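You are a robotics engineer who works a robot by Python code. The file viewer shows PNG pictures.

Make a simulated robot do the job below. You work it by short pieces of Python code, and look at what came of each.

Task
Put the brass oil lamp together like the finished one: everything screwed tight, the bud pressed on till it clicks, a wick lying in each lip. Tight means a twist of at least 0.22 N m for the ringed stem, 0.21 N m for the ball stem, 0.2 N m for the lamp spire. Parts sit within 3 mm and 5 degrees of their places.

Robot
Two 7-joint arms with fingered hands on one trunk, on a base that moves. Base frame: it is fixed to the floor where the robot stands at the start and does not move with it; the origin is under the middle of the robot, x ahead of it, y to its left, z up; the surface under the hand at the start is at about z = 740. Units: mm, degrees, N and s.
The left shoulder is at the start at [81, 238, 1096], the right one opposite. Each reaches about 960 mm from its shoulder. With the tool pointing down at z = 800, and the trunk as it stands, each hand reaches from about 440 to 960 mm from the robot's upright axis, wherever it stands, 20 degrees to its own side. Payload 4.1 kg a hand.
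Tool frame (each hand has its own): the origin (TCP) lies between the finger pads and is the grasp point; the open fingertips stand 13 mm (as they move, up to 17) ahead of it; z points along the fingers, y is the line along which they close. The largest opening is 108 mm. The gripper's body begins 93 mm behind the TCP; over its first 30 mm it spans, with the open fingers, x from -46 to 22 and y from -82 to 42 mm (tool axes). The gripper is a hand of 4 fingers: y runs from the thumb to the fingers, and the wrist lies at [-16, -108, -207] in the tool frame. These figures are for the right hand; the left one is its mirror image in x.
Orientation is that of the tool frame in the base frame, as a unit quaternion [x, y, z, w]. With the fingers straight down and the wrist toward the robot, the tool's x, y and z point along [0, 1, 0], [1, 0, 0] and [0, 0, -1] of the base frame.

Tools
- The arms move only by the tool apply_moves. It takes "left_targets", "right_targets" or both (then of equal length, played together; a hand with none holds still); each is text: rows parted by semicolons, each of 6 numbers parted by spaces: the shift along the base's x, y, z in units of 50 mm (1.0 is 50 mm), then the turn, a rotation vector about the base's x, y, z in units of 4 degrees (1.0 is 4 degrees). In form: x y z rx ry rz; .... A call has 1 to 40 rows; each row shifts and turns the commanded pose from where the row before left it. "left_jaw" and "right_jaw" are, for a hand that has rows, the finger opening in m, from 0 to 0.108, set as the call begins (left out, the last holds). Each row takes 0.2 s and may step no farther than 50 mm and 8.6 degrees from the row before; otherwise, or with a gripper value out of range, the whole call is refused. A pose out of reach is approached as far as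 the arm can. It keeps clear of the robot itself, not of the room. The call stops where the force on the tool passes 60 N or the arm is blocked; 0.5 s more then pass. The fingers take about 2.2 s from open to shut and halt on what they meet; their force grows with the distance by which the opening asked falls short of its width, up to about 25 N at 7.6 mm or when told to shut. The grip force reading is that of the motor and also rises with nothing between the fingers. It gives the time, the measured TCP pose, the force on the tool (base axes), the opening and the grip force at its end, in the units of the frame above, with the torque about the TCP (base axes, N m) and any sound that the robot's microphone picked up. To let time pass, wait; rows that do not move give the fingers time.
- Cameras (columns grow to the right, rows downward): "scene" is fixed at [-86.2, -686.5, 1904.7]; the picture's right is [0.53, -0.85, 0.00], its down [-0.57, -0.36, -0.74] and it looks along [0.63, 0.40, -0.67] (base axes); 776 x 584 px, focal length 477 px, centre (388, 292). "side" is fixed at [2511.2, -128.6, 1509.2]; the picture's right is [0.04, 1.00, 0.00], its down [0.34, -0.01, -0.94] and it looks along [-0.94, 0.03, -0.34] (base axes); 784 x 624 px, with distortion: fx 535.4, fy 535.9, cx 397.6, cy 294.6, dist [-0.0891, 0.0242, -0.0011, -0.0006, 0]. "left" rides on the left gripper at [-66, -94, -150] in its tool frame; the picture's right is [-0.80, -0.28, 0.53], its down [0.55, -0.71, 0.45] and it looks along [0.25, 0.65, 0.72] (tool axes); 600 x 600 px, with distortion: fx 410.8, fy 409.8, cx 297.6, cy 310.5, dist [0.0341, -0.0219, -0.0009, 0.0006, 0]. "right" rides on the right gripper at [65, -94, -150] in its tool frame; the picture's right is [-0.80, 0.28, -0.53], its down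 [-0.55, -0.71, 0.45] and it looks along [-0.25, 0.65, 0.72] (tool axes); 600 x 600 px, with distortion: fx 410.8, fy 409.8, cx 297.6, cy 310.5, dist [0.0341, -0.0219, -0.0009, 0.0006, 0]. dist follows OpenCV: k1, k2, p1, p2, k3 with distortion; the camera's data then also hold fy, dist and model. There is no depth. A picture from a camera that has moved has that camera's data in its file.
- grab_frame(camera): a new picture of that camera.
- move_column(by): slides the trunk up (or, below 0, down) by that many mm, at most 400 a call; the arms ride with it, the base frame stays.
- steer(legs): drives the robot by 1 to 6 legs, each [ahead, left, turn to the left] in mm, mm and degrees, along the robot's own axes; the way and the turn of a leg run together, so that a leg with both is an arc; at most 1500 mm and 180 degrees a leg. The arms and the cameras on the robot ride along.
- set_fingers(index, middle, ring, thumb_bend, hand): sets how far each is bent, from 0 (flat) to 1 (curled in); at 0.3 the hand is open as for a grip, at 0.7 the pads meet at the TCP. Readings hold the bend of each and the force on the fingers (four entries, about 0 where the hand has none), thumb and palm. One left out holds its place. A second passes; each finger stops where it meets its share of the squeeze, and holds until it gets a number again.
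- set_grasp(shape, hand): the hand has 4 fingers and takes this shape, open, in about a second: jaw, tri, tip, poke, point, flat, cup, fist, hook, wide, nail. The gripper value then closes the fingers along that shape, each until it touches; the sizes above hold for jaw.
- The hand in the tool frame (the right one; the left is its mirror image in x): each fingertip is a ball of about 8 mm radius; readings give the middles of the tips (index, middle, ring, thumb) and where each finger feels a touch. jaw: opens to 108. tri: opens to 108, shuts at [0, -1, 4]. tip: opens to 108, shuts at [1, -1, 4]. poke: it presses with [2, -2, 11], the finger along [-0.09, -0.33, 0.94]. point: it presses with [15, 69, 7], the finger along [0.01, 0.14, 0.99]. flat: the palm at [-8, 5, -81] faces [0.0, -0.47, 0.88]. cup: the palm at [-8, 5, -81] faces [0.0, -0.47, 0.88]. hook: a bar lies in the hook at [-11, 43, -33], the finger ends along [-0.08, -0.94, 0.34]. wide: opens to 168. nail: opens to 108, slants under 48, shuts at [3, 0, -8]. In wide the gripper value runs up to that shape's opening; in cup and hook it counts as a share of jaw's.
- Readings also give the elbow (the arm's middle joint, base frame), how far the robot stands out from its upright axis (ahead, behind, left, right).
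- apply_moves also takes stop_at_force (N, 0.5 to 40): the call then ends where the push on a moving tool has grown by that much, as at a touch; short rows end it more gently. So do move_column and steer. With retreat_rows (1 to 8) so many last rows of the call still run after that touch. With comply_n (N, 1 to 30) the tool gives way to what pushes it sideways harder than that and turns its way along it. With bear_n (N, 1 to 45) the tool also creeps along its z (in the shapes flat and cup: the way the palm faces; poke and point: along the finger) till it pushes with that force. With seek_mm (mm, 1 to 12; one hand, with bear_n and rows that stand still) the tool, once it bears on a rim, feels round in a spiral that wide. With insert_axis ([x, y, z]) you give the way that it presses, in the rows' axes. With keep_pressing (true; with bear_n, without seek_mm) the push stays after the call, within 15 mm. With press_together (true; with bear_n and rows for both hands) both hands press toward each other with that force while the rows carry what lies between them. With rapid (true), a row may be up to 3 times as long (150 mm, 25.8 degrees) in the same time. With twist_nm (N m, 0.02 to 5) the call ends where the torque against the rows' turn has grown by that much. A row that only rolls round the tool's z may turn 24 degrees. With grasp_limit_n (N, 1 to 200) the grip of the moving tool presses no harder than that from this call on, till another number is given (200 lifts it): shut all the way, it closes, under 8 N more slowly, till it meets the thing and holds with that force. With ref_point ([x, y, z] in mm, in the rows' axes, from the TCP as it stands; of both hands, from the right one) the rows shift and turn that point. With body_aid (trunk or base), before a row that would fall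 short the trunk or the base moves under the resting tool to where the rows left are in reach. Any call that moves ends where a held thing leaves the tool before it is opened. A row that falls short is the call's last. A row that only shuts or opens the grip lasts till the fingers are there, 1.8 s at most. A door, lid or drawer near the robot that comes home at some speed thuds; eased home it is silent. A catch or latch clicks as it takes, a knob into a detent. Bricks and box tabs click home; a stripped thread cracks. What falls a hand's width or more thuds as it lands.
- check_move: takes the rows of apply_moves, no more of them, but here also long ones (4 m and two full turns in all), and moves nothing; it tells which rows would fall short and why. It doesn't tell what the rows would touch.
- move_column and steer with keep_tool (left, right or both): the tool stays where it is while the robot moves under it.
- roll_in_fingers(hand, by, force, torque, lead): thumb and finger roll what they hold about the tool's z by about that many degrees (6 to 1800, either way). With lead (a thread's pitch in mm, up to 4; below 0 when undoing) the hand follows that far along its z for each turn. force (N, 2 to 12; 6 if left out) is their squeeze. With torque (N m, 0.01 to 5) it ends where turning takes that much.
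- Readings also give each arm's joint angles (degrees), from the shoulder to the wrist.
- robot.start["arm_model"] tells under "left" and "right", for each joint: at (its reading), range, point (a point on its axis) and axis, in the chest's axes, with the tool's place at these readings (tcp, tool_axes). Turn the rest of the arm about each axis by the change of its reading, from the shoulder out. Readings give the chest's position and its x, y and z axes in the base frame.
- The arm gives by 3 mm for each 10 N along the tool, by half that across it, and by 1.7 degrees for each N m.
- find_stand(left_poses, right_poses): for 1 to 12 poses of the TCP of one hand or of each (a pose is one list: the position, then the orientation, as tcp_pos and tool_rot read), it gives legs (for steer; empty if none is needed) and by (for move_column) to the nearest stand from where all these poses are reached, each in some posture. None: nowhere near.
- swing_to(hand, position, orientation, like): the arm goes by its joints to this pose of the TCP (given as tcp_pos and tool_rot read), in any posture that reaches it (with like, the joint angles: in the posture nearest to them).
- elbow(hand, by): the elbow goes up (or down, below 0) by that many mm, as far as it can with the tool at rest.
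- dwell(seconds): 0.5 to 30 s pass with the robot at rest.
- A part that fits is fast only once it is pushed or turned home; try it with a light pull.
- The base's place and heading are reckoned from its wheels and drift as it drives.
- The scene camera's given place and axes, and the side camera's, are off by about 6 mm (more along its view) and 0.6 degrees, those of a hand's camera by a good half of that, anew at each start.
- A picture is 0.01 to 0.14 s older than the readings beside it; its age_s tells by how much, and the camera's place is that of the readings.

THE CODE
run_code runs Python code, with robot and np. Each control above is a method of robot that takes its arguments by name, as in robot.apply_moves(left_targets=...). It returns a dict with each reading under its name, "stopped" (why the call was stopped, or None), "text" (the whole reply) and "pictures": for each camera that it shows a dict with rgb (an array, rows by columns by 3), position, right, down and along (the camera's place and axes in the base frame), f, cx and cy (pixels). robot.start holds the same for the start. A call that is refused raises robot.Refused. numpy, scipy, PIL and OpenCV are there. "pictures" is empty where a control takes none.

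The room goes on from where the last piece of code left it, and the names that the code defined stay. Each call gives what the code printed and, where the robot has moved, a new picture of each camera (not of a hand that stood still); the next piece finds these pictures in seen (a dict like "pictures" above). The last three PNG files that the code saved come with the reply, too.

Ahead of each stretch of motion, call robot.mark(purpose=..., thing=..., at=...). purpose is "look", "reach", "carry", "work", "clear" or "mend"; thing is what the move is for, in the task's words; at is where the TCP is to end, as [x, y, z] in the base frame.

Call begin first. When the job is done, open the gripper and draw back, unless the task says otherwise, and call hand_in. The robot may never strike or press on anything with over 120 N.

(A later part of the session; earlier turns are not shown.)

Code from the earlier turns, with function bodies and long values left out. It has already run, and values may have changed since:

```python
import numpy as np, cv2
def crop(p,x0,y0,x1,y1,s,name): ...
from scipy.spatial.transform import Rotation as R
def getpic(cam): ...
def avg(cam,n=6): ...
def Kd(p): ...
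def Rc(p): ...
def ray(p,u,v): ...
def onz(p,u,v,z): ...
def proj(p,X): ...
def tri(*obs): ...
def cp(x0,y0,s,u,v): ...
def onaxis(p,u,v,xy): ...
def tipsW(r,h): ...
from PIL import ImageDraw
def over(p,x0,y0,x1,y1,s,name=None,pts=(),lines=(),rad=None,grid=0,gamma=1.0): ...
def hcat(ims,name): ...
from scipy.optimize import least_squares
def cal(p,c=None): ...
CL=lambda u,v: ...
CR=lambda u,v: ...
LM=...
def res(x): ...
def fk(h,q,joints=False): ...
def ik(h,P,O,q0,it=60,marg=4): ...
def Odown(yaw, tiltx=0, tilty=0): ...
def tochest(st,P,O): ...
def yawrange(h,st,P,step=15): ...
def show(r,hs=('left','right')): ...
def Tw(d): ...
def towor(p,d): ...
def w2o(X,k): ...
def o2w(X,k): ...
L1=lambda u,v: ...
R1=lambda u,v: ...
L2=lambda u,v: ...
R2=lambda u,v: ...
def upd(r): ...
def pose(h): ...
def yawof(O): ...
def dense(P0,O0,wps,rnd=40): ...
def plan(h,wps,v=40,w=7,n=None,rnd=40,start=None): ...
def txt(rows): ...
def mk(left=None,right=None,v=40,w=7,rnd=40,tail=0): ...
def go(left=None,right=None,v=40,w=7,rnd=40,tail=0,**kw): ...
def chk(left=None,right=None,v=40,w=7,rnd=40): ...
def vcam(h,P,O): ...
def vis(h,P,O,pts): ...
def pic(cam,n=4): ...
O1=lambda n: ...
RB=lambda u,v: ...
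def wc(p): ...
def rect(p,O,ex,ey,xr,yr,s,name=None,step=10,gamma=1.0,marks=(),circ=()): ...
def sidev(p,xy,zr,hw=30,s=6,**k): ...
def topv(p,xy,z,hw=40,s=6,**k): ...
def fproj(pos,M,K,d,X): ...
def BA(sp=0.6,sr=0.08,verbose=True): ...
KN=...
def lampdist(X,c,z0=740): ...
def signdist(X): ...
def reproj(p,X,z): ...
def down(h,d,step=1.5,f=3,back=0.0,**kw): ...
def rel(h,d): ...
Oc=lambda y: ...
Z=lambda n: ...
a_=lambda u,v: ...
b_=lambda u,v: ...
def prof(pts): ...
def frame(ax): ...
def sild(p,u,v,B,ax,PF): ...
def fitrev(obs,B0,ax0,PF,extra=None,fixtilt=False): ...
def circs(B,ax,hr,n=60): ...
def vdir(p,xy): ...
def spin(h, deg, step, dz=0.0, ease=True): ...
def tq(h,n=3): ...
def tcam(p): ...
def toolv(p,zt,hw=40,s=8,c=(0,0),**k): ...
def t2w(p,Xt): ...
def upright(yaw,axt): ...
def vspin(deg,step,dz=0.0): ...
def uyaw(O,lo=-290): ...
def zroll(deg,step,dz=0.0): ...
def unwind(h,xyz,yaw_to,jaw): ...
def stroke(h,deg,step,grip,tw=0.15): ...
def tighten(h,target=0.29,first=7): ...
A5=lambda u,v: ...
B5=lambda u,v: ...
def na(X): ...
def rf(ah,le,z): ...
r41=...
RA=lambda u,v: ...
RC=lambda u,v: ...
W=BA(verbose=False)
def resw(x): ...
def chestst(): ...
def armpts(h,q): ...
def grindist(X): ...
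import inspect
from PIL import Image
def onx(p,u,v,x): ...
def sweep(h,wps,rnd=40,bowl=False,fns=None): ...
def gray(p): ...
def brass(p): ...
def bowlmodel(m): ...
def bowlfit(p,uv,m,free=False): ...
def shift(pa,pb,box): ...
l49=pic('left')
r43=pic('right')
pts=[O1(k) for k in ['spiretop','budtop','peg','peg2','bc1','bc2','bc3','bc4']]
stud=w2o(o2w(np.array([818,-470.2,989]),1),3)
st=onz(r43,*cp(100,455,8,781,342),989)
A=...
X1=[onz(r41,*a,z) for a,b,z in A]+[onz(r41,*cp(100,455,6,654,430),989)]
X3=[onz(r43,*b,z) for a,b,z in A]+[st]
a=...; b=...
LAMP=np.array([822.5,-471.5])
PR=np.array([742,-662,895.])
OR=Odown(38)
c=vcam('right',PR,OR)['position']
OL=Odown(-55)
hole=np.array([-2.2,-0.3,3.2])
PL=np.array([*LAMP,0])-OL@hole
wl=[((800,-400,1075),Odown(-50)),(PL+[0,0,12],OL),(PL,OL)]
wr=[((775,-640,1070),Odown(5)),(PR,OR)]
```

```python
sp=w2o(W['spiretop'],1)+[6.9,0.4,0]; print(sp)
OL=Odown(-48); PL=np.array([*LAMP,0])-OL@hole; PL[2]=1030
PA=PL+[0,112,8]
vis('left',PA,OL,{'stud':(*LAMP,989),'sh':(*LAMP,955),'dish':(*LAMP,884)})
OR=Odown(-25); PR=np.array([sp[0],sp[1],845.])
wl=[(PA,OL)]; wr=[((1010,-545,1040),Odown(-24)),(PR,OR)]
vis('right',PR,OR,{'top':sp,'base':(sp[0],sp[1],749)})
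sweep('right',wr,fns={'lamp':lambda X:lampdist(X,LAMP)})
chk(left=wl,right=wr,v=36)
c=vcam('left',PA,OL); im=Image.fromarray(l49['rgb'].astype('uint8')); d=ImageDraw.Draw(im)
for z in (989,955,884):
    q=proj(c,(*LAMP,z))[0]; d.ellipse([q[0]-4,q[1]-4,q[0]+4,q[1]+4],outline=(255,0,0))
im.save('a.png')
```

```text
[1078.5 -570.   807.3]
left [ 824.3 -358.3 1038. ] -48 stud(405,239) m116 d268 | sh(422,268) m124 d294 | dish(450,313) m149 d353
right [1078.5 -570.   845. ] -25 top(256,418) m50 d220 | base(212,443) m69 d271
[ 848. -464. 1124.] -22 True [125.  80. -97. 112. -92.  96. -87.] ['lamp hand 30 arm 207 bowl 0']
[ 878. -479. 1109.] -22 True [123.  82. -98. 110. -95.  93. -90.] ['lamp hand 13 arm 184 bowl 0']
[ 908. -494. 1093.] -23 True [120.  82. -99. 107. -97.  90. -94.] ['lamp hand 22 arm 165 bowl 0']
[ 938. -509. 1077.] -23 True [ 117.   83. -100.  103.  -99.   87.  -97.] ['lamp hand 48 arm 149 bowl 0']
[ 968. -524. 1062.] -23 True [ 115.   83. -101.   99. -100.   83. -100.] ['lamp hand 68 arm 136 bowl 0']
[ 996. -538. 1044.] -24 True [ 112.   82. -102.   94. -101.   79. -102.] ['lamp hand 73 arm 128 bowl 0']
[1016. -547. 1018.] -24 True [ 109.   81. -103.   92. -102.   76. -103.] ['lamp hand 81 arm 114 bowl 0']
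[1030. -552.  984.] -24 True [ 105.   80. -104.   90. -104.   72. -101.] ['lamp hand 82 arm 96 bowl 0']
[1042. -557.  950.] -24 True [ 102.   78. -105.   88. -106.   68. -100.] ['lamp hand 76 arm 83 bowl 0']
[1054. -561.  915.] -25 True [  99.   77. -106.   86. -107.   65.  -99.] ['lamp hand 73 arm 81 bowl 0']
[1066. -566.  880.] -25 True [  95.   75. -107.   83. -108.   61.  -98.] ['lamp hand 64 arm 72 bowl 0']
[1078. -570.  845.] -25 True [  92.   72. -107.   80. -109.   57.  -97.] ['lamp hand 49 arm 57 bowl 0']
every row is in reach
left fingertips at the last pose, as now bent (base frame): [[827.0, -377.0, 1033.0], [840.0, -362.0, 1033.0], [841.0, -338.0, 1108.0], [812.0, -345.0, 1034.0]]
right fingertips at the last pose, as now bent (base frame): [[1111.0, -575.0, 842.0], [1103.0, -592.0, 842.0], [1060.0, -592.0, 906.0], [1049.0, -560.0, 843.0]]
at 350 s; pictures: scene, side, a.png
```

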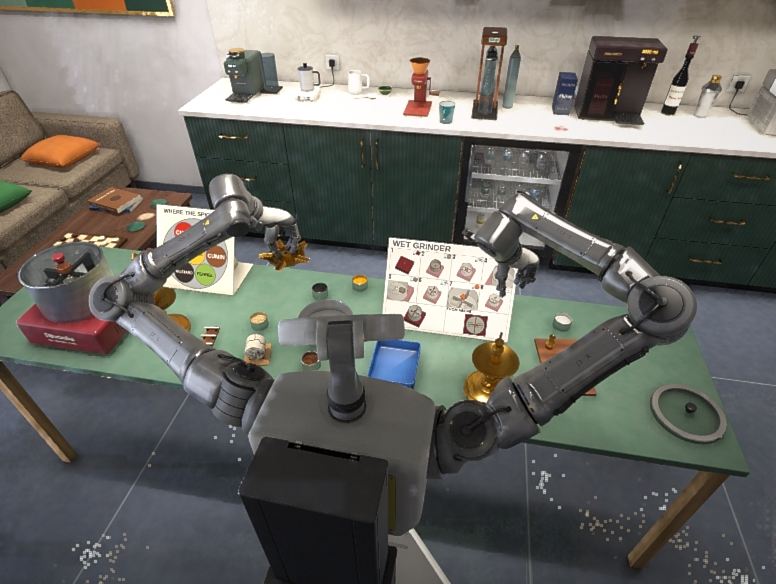

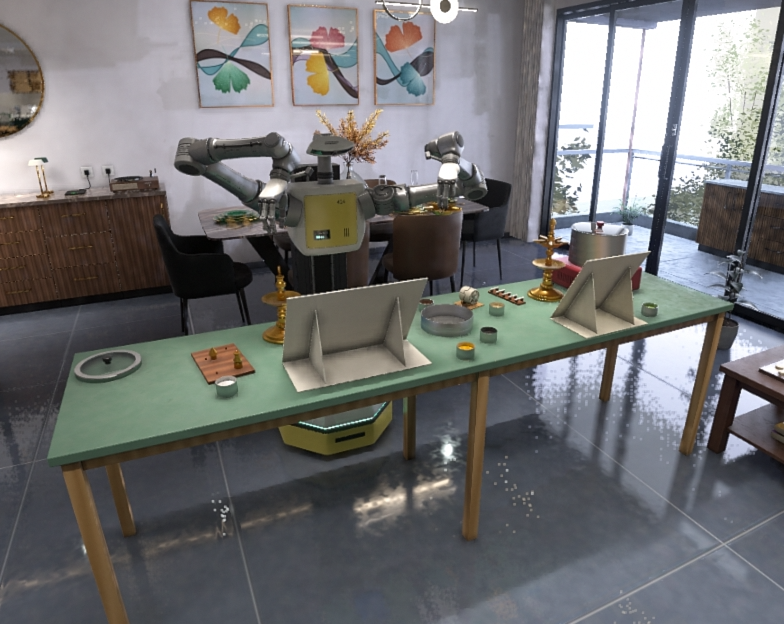

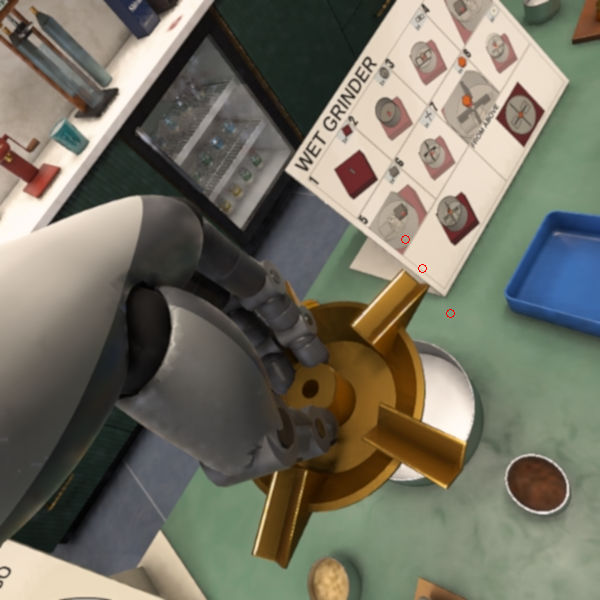

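```python
PR=np.array([1072,-650,950.]); OR=Odown(-23)
wr=[((1020,-620,1060),Odown(-23)),(PR,OR)]
wl=[(PA,OL)]
robot.mark(purpose='carry',thing='bowl',at=[float(x) for x in PA])
r=go(left=wl,right=wr,v=40)
l50=pic('left'); r44=pic('right')
a=over(l50,360,200,520,380,5,pts=[(*LAMP,989),(*LAMP,955),(*LAMP,884)],grid=20)
b=over(tcam(l50),260,330,360,430,6,pts=[l50['tips'][i] for i in (0,1,3)],rad=8,gamma=0.7,grid=20)
hcat([a,b],'a.png')
```

```text
t 354.0 stopped: None | base [264.7, -375.5, 20.3] chest [267.7, -373.0, 1093.6]
left tcp [823.5, -358.3, 1035.6] yaw -47.9 z [-0.001, 0.004, -1.0] F [0.1, 0.1, -3.2] T [-0.04, 0.01, -0.01] gap 18.0 grip 19.0 tri
   ff [10.1, 6.1, 0.0, 0.0, 14.6, 0.1] tips [[-9.6, 14.3, 3.9], [9.5, 11.8, 3.4], [25.9, -4.7, -71.1], [1.0, -18.8, 2.5]] q [86.7, 22.2, -52.8, 107.8, 74.1, -78.2, 32.8] elb [625.0, 17.4, 1114.0]
right tcp [1072.8, -652.7, 950.5] yaw -23.0 z [0.001, 0.003, -1.0] F [0.1, 0.2, -0.3] T [0.0, 0.02, 0.01] gap 47.8 grip 0.1 tri
   ff [0.0, 0.0, 0.0, 0.0, 0.0, 0.0] tips [[9.4, 31.3, 3.9], [-9.0, 31.1, 4.0], [-27.3, -7.9, -60.1], [-3.1, -32.1, 3.1]] q [99.7, 86.3, -105.6, 81.9, -102.2, 60.8, -115.3] elb [695.7, -806.7, 1239.8]
   extra {'left_touch': [[-9.0, 9.9, 3.7], [5.8, 7.6, 4.0], None, [-1.5, -14.1, 1.9]], "left joints allow a turn about the tool's z of": [110.0, -140.0], "right joints allow a turn about the tool's z of": [110.0, -30.0]}
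at 354 s; pictures: scene, right, left, side, a.png
```

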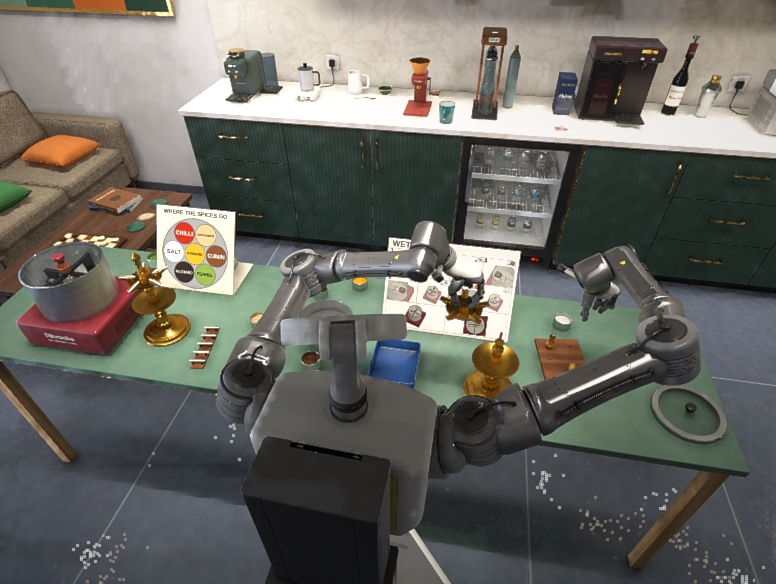

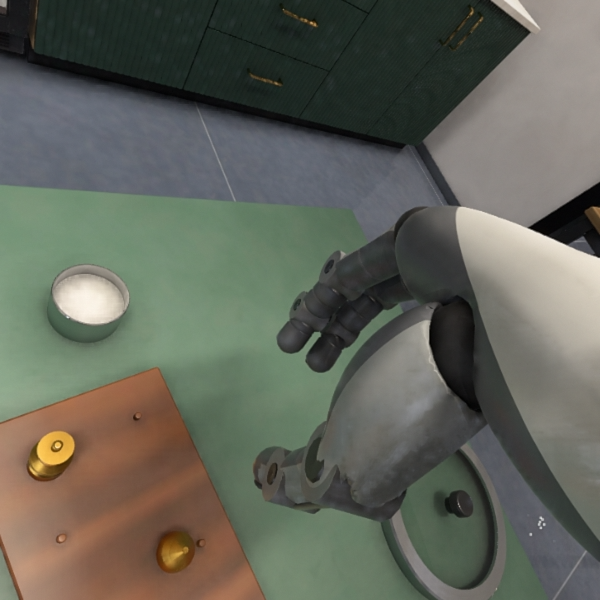

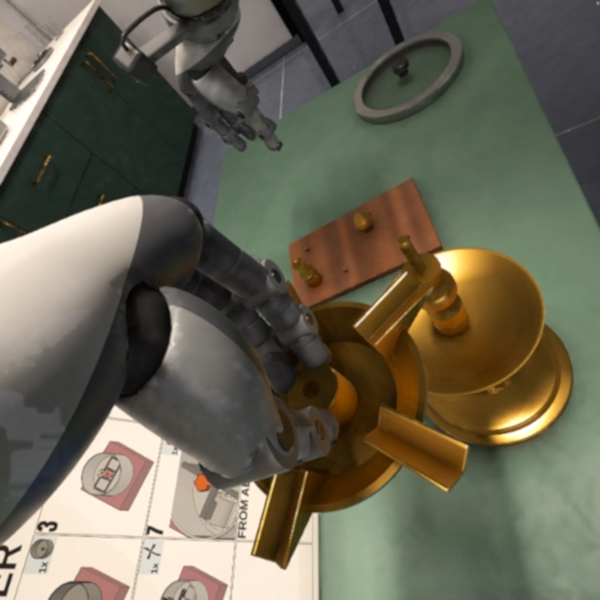

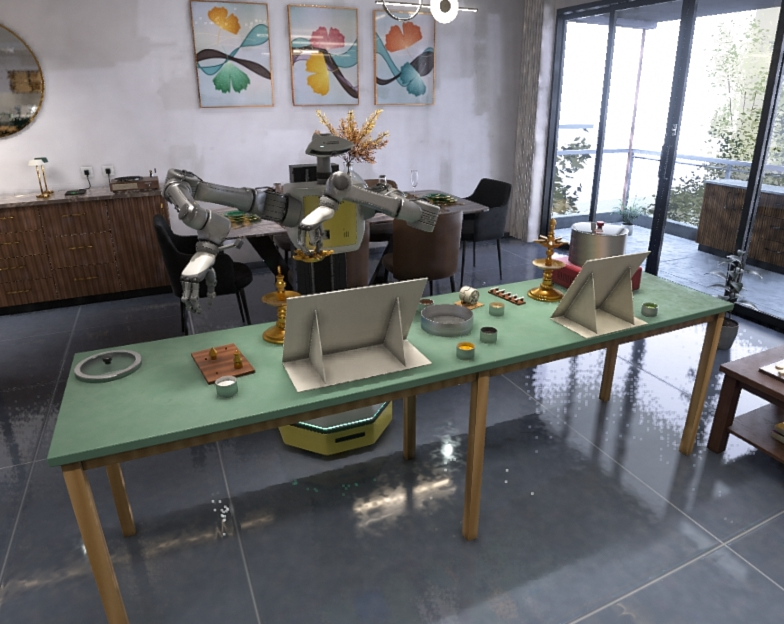

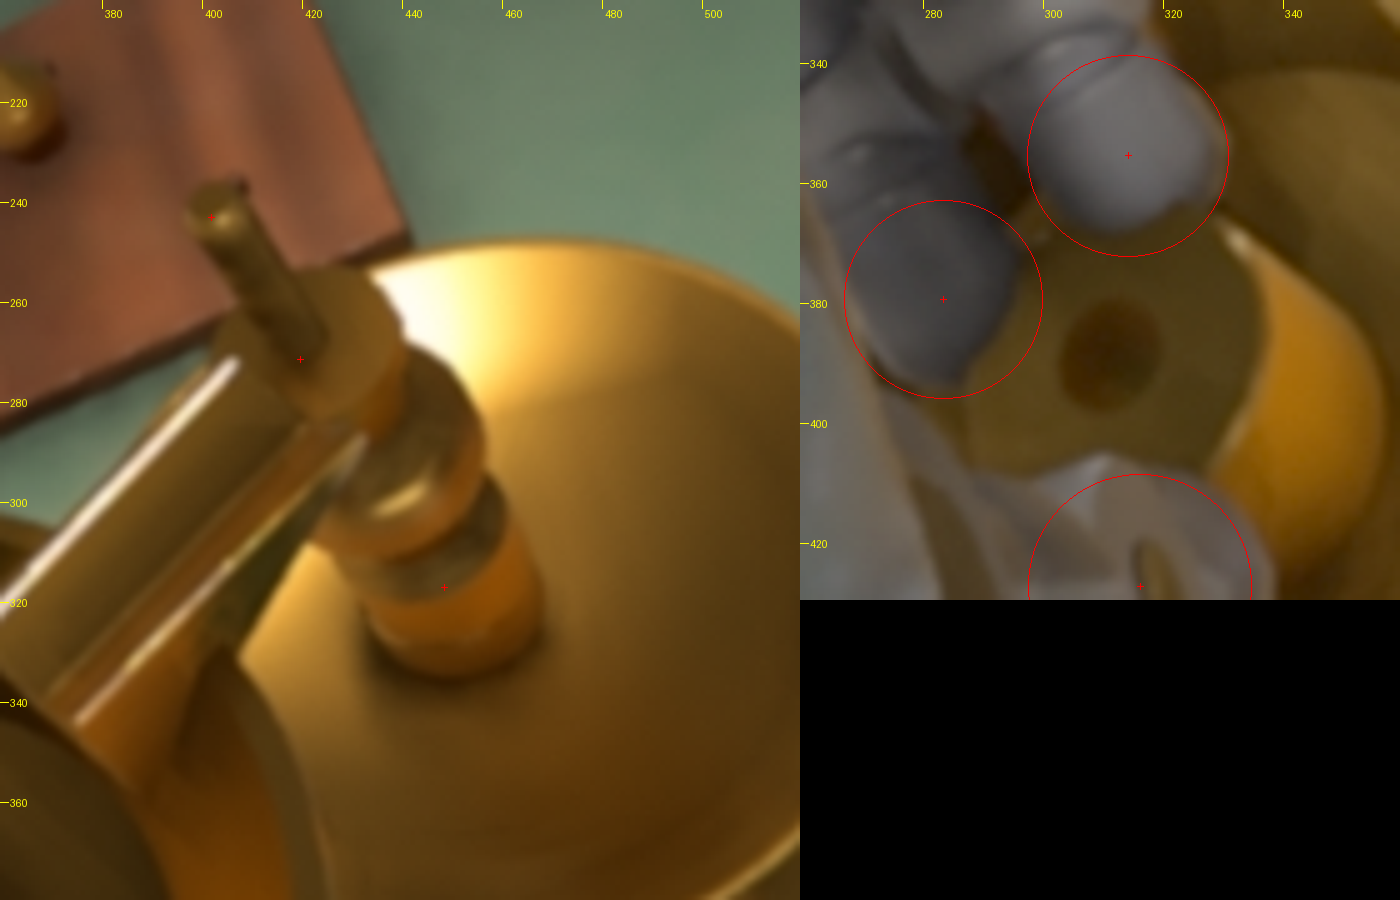

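```python
a=over(l50,385,225,445,290,12,pts=[(*LAMP,989),(*LAMP,955)],grid=10,gamma=0.7,lines=circs((*LAMP,955),(0,0,1),[(0,13),(34,3.75)]))
a.save('a.png')
over(l50,240,255,480,575,3.2,'b.png',gamma=0.7,grid=20)
over(l50,400,230,590,460,4.5,'c.png',gamma=0.8,grid=20,lines=circs((*LAMP,879),(0,0,1),[(0,65.5)],120))
```

```text
at 354 s; pictures: a.png, b.png, c.png
```

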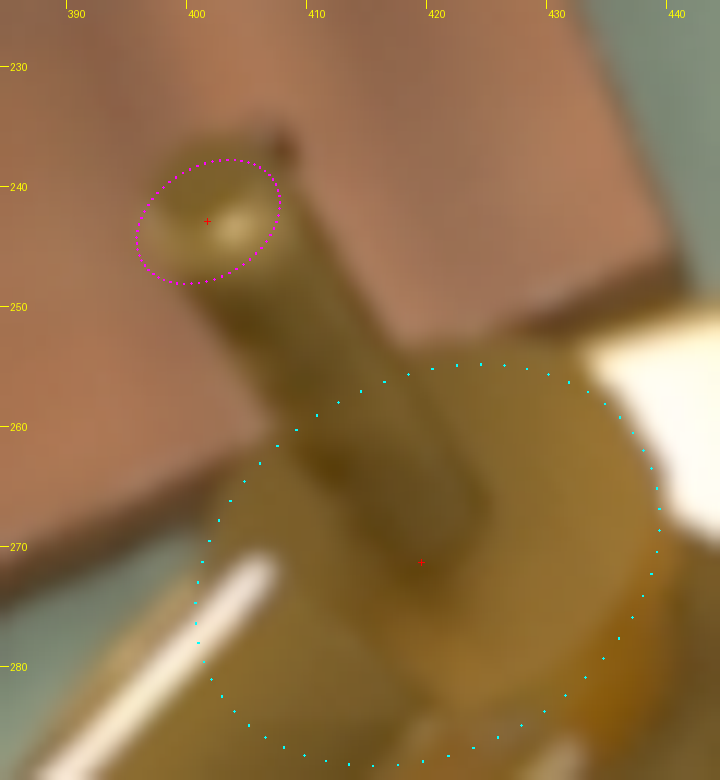

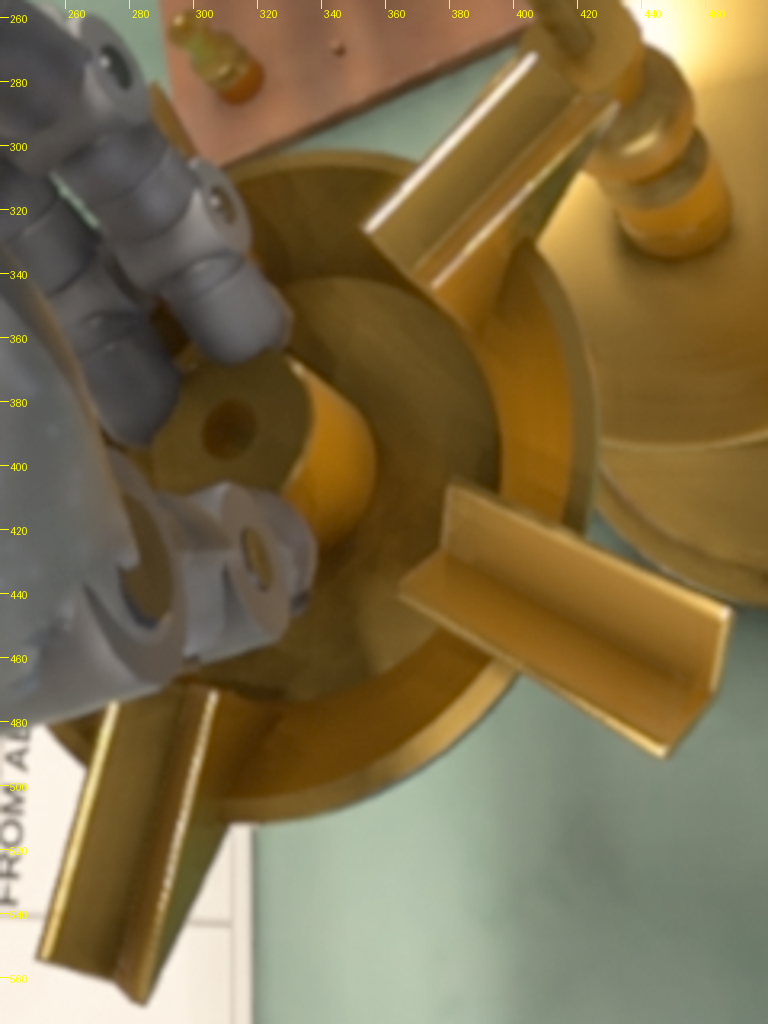

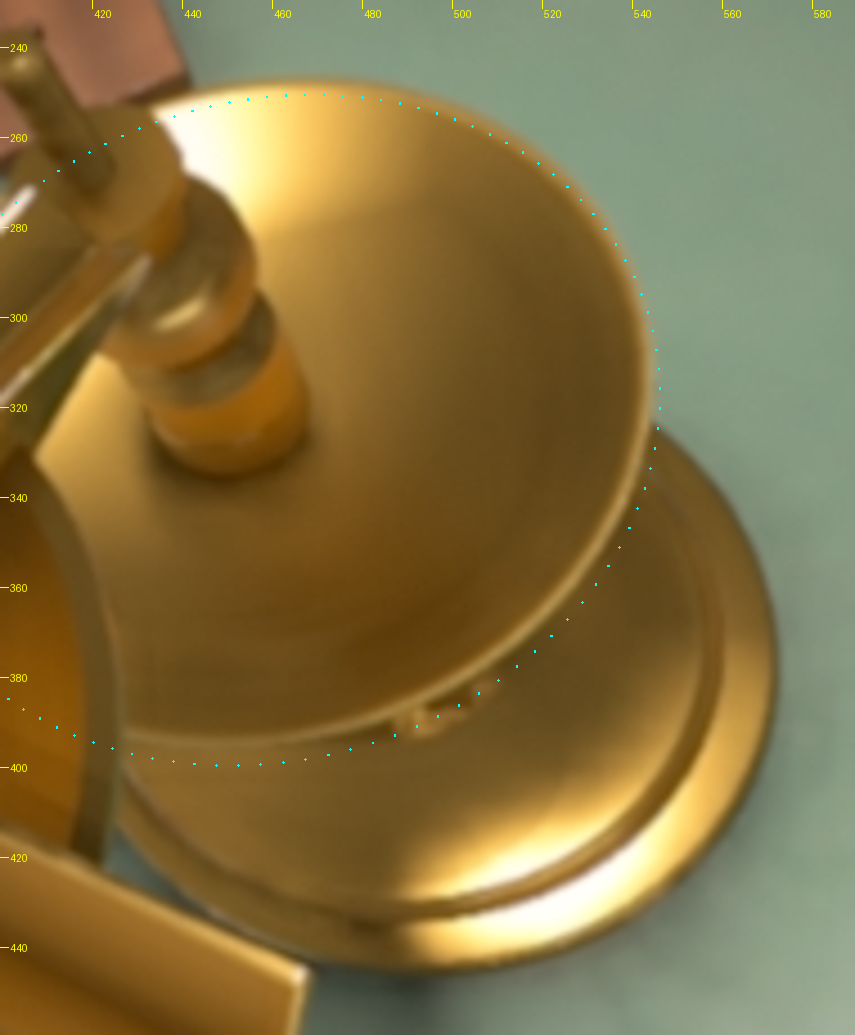

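```python
S50=onz(l50,*cp(385,225,12,213,180),989); print('stud',S50,'sh',onz(l50,*cp(385,225,12,420,530),955))
def fitcirc(p,uv,z=None,rad=None,x0=None):
    def res(x):
        zz=x[2] if z is None else z; rr=x[2] if rad is None else rad
        return np.array([np.linalg.norm(onz(p,u,v,zz)[:2]-x[:2])-rr for u,v in uv])
    so=least_squares(res,x0); print(np.round(so.x,2),np.round(so.fun,2)); return so.x
rim=[cp(400,230,4.5,*a) for a in [(170,100),(300,76),(420,92),(520,140),(600,215),(650,320),(655,400),(630,490),(570,590),(480,675),(380,724),(260,747),(140,743)]]
D50=fitcirc(l50,rim,z=879,x0=[*LAMP,65]); fitcirc(l50,rim,rad=65.5,x0=[*LAMP,879])
A50=[(533,49),(617,104),(361,228),(429,291),(732,611),(664,758),(452,481),(397,590),(36,958),(143,1006),(229,429)]
xb=bowlfit(l50,[cp(240,255,3.2,*a) for a in A50],[70,34,8.2,0.6])
Rb=R.from_rotvec(np.radians(xb[3:6])); bot=xb[:3]+Rb.apply([0,0,24]); print('bottom (tool)',bot,'world',t2w(l50,bot),'top',t2w(l50,xb[:3]), 'tcp',t2w(l50,(0,0,0)))
print('delta',S50-t2w(l50,bot))
```

```text
stud [ 822.9 -474.   989. ] sh [ 823.1 -473.6  955. ]
[ 824.5 -474.5   66.3] [-0.2  0.5  0.1 -0.4 -0.3  0.2  0.2 -0.2 -0.2  0.4  0.2 -0.3 -0.1]
[ 823.1 -472.7  883. ] [-0.2  0.5  0.1 -0.4 -0.3  0.2  0.2 -0.2 -0.2  0.4  0.2 -0.3 -0.1]
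[-2.5 -0.6  3.5  1.3  1.   0.4] rms 0.67
bottom (tool) [-2.  -1.1 27.5] world [ 822.8 -360.1 1008.5] top [ 822.8 -360.9 1032.5] tcp [ 825.  -359.7 1035.9]
delta [   0.1 -113.9  -19.5]
at 354 s; pictures: none, as the robot has not moved
```

```python
robot.mark(purpose='carry',thing='bowl',at=[824,-472,1023])
r=go(left=[rel('left',(0.3,-113.7,-12.5))],v=32)
l51=pic('left')
B51=t2w(l51,bot); print(B51)
ref=np.array([B51[0]+1.6,B51[1]-0.5,879])
over(l51,240,255,520,600,3.2,'a.png',gamma=0.7,grid=20,lines=circs(ref,(0,0,1),[(0,66.3)],160))
```

```text
Traceback (most recent call last):
  File "code12", line 41, in mk
    n=max(len(plan(h,x,v,w,rnd=rnd)) for h,x in W_.items())
  File "code12", line 41, in <genexpr>
    n=max(len(plan(h,x,v,w,rnd=rnd)) for h,x in W_.items())
              ~~~~^^^^^^^^^^^^^^^^^
  File "code12", line 26, in plan
    X,Q=dense(P0,O0,wps,rnd)
        ~~~~~^^^^^^^^^^^^^^^
  File "code12", line 10, in dense
    for P,O in wps: Ps.append(np.array(P,float)); Os.append(Os[-1] if O is None else O)
        ^^^
ValueError: not enough values to unpack (expected 2, got 1)
at 354 s; pictures: none, as the robot has not moved
```

```python
robot.mark(purpose='carry',thing='bowl',at=[824,-472,1023])
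r=go(left=rel('left',(0.3,-113.7,-12.5)),v=32)
l51=pic('left')
B51=t2w(l51,bot); print(B51)
ref=np.array([B51[0]+1.6,B51[1]-0.5,879])
over(l51,240,255,520,600,3.2,'a.png',gamma=0.7,grid=20,lines=circs(ref,(0,0,1),[(0,66.3)],160))
```

```text
t 355.7 stopped: None | base [264.7, -375.5, 20.3] chest [267.4, -374.5, 1094.0]
left tcp [825.1, -472.1, 1024.6] yaw -47.9 z [-0.001, 0.004, -1.0] F [0.6, -0.5, -3.1] T [-0.01, -0.02, 0.04] gap 18.0 grip 18.6 tri
   ff [10.0, 5.9, 0.1, 0.0, 14.5, 0.0] tips [[-9.6, 14.3, 3.9], [9.5, 11.8, 3.4], [25.9, -4.7, -71.1], [1.0, -18.8, 2.5]] q [92.1, 8.6, -57.0, 98.0, 68.6, -76.4, 38.2] elb [650.0, -76.7, 1121.2]
   extra {'left_touch': [[-9.1, 10.0, 4.3], [6.6, 7.6, 4.1], None, [-1.3, -13.9, 2.2]], "left joints allow a turn about the tool's z of": [90.0, -100.0]}
[ 823.9 -474.   997.2]
at 356 s; pictures: scene, left, side, a.png
```

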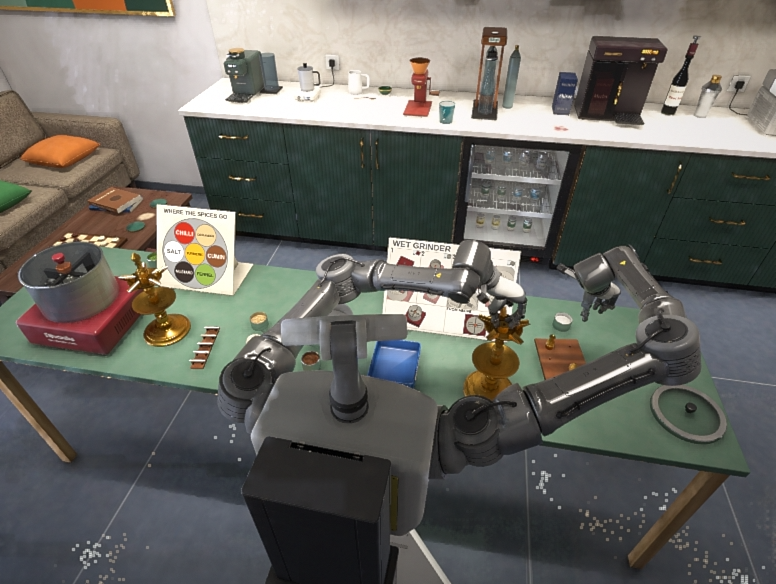

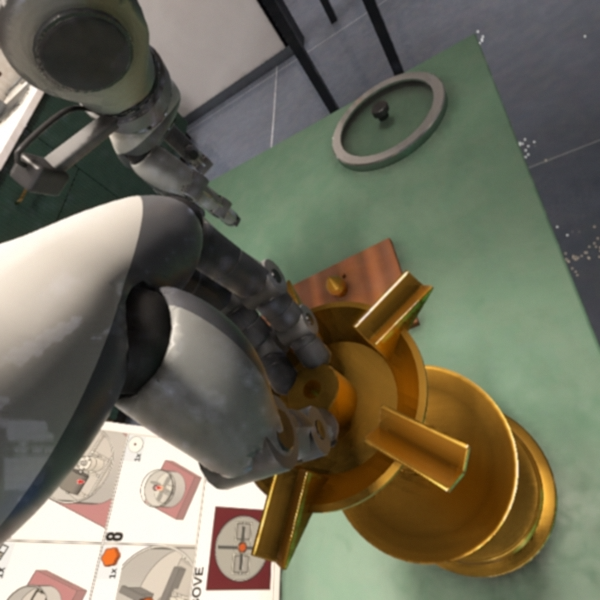

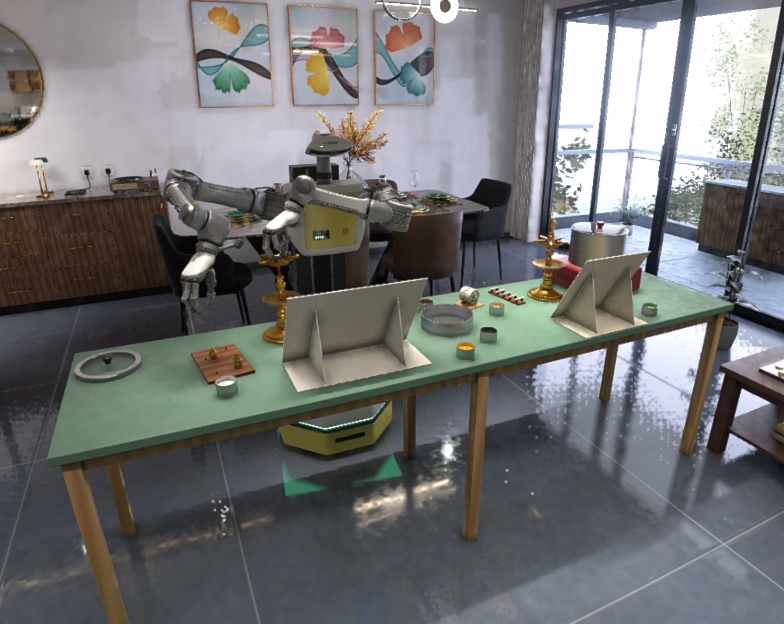

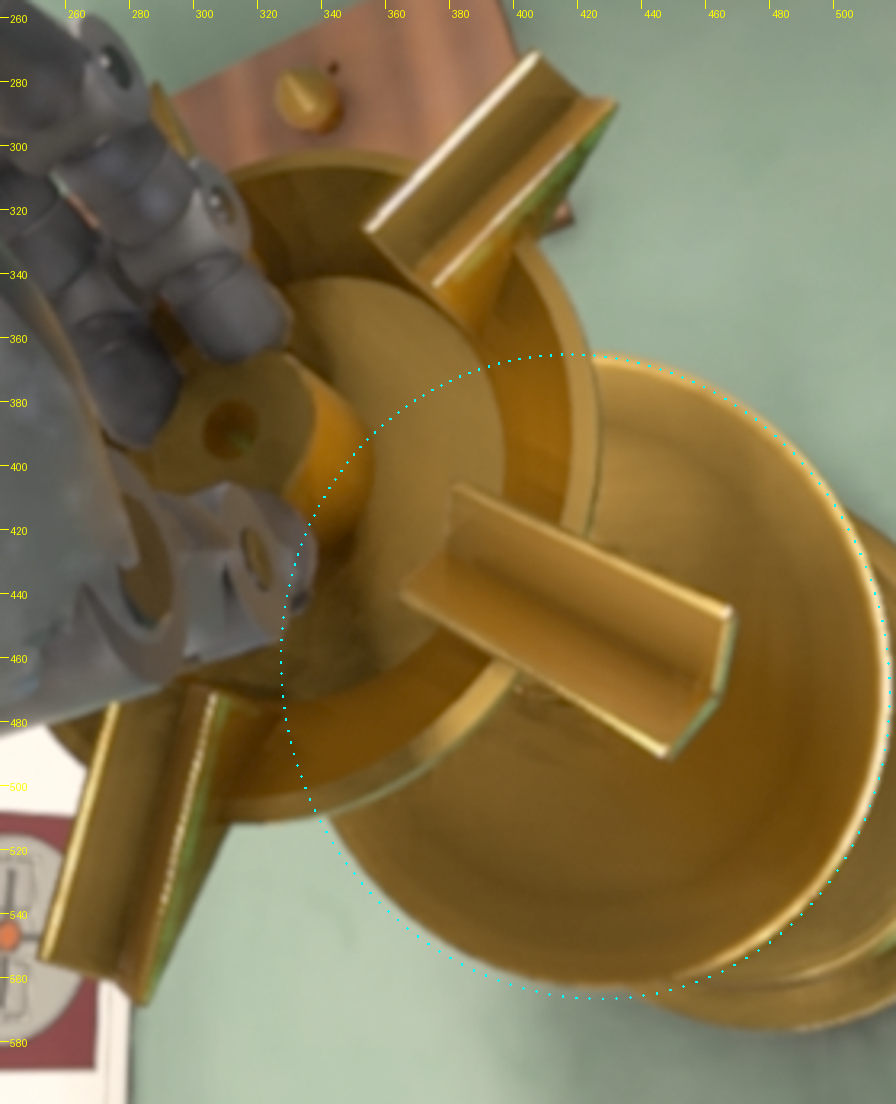

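```python
from scipy.ndimage import map_coordinates
def rimedge(p,c,z,r0,angs,w=4):
    g=np.asarray(p['rgb']).astype(float); ch=(g[...,0]-g[...,2])  # brass vs green
    out=[]
    for a in np.radians(angs):
        rr=np.arange(r0-w,r0+w,0.05); X=np.c_[c[0]+rr*np.cos(a),c[1]+rr*np.sin(a),np.full(len(rr),z)]; q=proj(p,X)
        v=map_coordinates(g[...,0]-g[...,1],[q[:,1],q[:,0]],order=1); lo=v[-15:].mean(); 
        if lo>-8: continue
        hi=v[:60].mean(); th=(hi+lo)/2; i=np.where(v>th)[0]
        if len(i): out.append(tuple(q[i[-1]]))
    return out
e51=rimedge(l51,ref,879,66,np.arange(0,360,4)); e50=rimedge(l50,D50,879,66,np.arange(0,360,4))
e51=[e for e in e51 if (e[0]>428 and e[1]<408) or (e[1]>512 and 342<e[0]<432)]; e50=[e for e in e50 if e[0]>444 and e[1]<320]
print(len(e51),len(e50))
rim51=[cp(240,255,3.2,*a) for a in [(875,575),(892,680),(880,780),(835,870),(760,938),(680,978)]]
d1=fitcirc(l51,e51[::2]+rim51,z=879,x0=[*ref[:2],66]); d2=fitcirc(l51,e51[::2]+rim51,rad=65.5,x0=[*ref[:2],879])
d0=fitcirc(l50,e50[::3]+rim[6:],z=879,x0=[*ref[:2],66])
A51=[(537,49),(618,103),(363,228),(430,289),(734,612),(667,759),(456,481),(400,592),(38,958),(145,1006),(231,430)]
xb=bowlfit(l51,[cp(240,255,3.2,*a) for a in A51],[70,34,8.2,0.6]); Rb=R.from_rotvec(np.radians(xb[3:6])); bot=xb[:3]+Rb.apply([0,0,24]); B51=t2w(l51,bot); print('bottom',B51,'top',t2w(l51,xb[:3]),'cam',l51['position'])
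```

```text
28 25
[ 825.1 -475.9   66.1] [-0.   0.1  0.   0.1  0.   0.1  0.1  0.2  0.   0.  -0.1  0.  -0.1 -0.1  0.3  0.   0.2  0.1 -0.6 -0.3]
[ 824.1 -475.7  881.7] [-0.   0.1 -0.   0.1  0.   0.1  0.1  0.2  0.   0.  -0.1  0.  -0.1 -0.1  0.3  0.   0.2  0.1 -0.6 -0.3]
[ 824.6 -474.6   66.5] [ 0.1  0.  -0.   0.  -0.1 -0.1 -0.3 -0.5  0.8  0.2 -0.2 -0.2  0.4  0.2 -0.4 -0.1]
[-2.7 -0.8  3.6  1.4  0.8  0.4] rms 0.69
bottom [ 823.5 -474.   997.1] top [ 823.6 -474.8 1021.1] cam [ 714.7 -449.  1175.1]
at 356 s; pictures: none, as the robot has not moved
```

```python
robot.mark(purpose='carry',thing='bowl',at=[825,-473,983])
rows=[[0.1,-1.2,-2.5],[0,0,-2.5]]+[[0,0,-2]]*4+[[0,0,-3]]*2+[[0,0,-4]]*5+[[0,0,-2]]*4
rows=np.hstack([np.array(rows)/50,np.zeros((len(rows),3))])
r=upd(robot.apply_moves(left_targets=txt(rows),stop_at_force=4)); show(r,['left'])
l52=pic('left'); over(l52,240,255,520,600,3,'a.png',gamma=0.7,grid=20)
```

```text
t 357.6 stopped: stopped in row 7 (left hand): the force on the tool changed by as much as was asked; the commanded pose now lies on the row's line, as far along as the tool got | base [264.7, -375.5, 20.3] chest [267.2, -374.4, 1094.0]
left tcp [824.8, -475.2, 1015.1] yaw -47.9 z [-0.001, 0.004, -1.0] F [-0.2, -0.4, -2.6] T [0.01, -0.04, 0.0] gap 18.2 grip 19.0 tri
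   ff [10.4, 5.5, 0.0, 0.0, 15.1, 0.0] tips [[-9.6, 14.3, 3.9], [9.5, 11.8, 3.4], [25.9, -4.7, -71.1], [1.0, -18.8, 2.5]] q [91.3, 8.2, -57.8, 98.0, 67.7, -75.9, 38.5] elb [646.8, -77.2, 1115.1]
   extra {'left_touch': [[-7.9, 10.2, 3.8], [6.7, 8.1, 3.6], None, [-1.2, -14.2, 1.2]], "left joints allow a turn about the tool's z of": [90.0, -100.0], 'stopped in row 7 (left hand)': "the force on the tool changed by as much as was asked; the commanded pose now lies on the row's line, as far along as the tool got"}
at 358 s; pictures: scene, left, side, a.png
```

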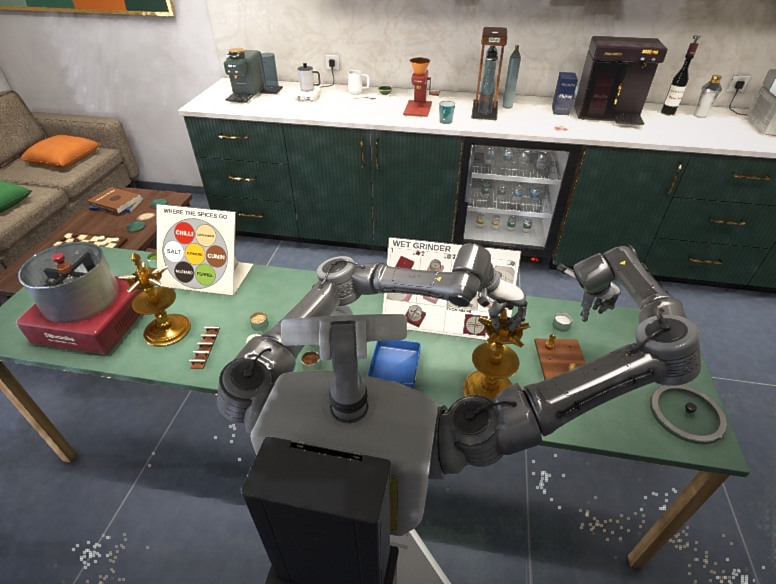

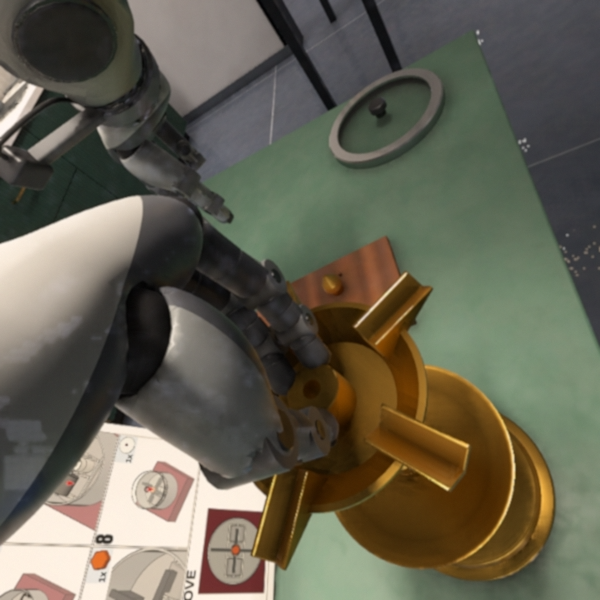

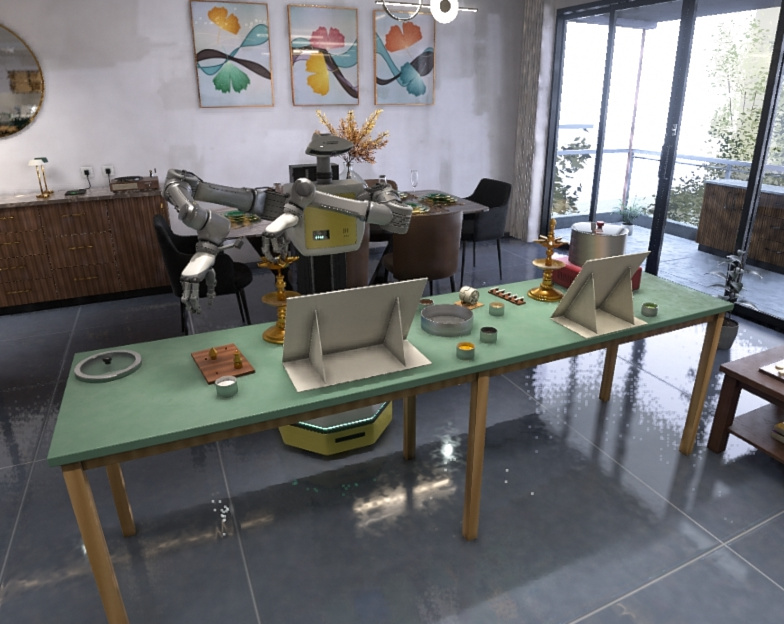

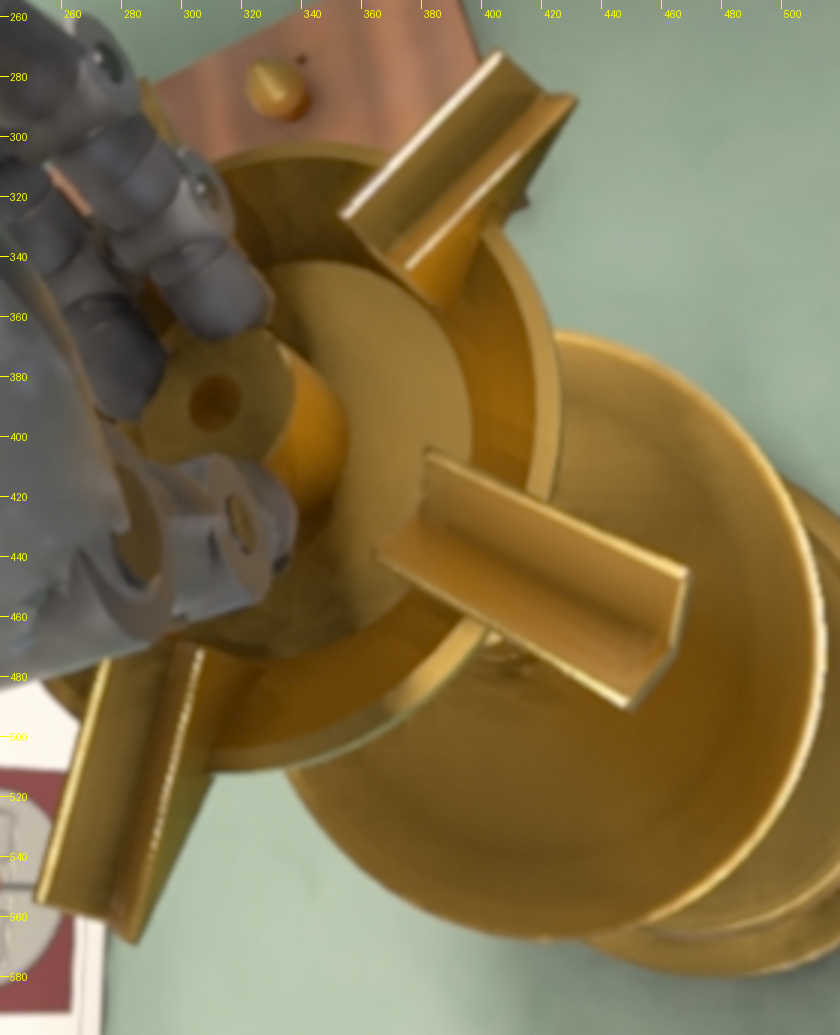

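```python
e52=rimedge(l52,d1,879,66,np.arange(0,360,4)); e52=[e for e in e52 if (e[0]>428 and e[1]<410) or (e[1]>514 and 338<e[0]<428)]
rim52=[cp(240,255,3,*a) for a in [(815,560),(826,650),(812,740),(770,825),(700,893),(630,927)]]
d52=fitcirc(l52,e52[::2]+rim52,z=879,x0=[*ref[:2],66]); fitcirc(l52,e52[::2]+rim52,rad=65.5,x0=[*ref[:2],879])
A52=[(500,50),(578,99),(338,215),(404,271),(690,571),(630,711),(427,448),(375,553),(34,901),(135,945),(215,402)]
xb=bowlfit(l52,[cp(240,255,3,*a) for a in A52],[70,34,8.2,0.6]); Rb=R.from_rotvec(np.radians(xb[3:6])); bot=xb[:3]+Rb.apply([0,0,24]); B52=t2w(l52,bot); print('bottom',B52,'top',t2w(l52,xb[:3]),'cam',l52['position'])
print('l51 dish-bottom',d1[:2]-B51[:2],' l52',d52[:2]-B52[:2])
```

```text
[ 824.9 -475.6   66. ] [-0.1  0.1  0.  -0.   0.   0.2  0.2  0.1 -0.  -0.   0.   0.  -0.1 -0.   0.2  0.1  0.  -0.1 -0.2 -0.2]
[ 824.  -475.4  881.1] [-0.1  0.1  0.  -0.   0.   0.2  0.2  0.1 -0.  -0.   0.   0.  -0.1 -0.   0.2  0.1  0.  -0.1 -0.2 -0.2]
[-2.6 -0.8  3.2  1.   2.1 -0.1] rms 0.62
bottom [ 823.7 -475.9  988.6] top [ 823.3 -476.9 1012.5] cam [ 714.4 -451.  1166.2]
l51 dish-bottom [ 1.6 -1.9]  l52 [1.2 0.3]
at 358 s; pictures: none, as the robot has not moved
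```

```python
rows=[[0.1,0.8,-0.3]]+[[0,0,-1.5]]*4+[[0,0,-3]]*2+[[0,0,-4]]*4+[[0,0,-2]]*5
rows=np.hstack([np.array(rows)/50,np.zeros((len(rows),3))])
r=upd(robot.apply_moves(left_targets=txt(rows),stop_at_force=5)); show(r,['left'])
l53=pic('left'); over(l53,240,255,520,600,3,'a.png',gamma=0.7,grid=20)
```

```text
t 359.0 stopped: stopped in row 4 (left hand): the force on the tool changed by as much as was asked; the commanded pose now lies on the row's line, as far along as the tool got | base [264.7, -375.5, 20.4] chest [267.4, -374.3, 1093.9]
left tcp [825.2, -473.3, 1013.3] yaw -47.9 z [-0.001, 0.004, -1.0] F [-0.1, 0.0, -2.7] T [0.02, -0.02, 0.03] gap 18.5 grip 18.8 tri
   ff [10.7, 6.2, 0.0, 0.0, 15.2, 0.0] tips [[-8.7, 14.8, 4.0], [9.5, 11.8, 3.4], [25.9, -4.7, -71.1], [1.0, -18.8, 2.5]] q [91.2, 8.3, -57.8, 98.1, 67.6, -75.9, 38.3] elb [647.2, -77.1, 1115.4]
   extra {'left_touch': [[-8.0, 10.2, 4.0], [5.7, 8.0, 3.7], None, [-1.7, -13.9, 1.8]], "left joints allow a turn about the tool's z of": [90.0, -100.0], 'stopped in row 4 (left hand)': "the force on the tool changed by as much as was asked; the commanded pose now lies on the row's line, as far along as the tool got"}
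at 359 s; pictures: scene, side, a.png
```

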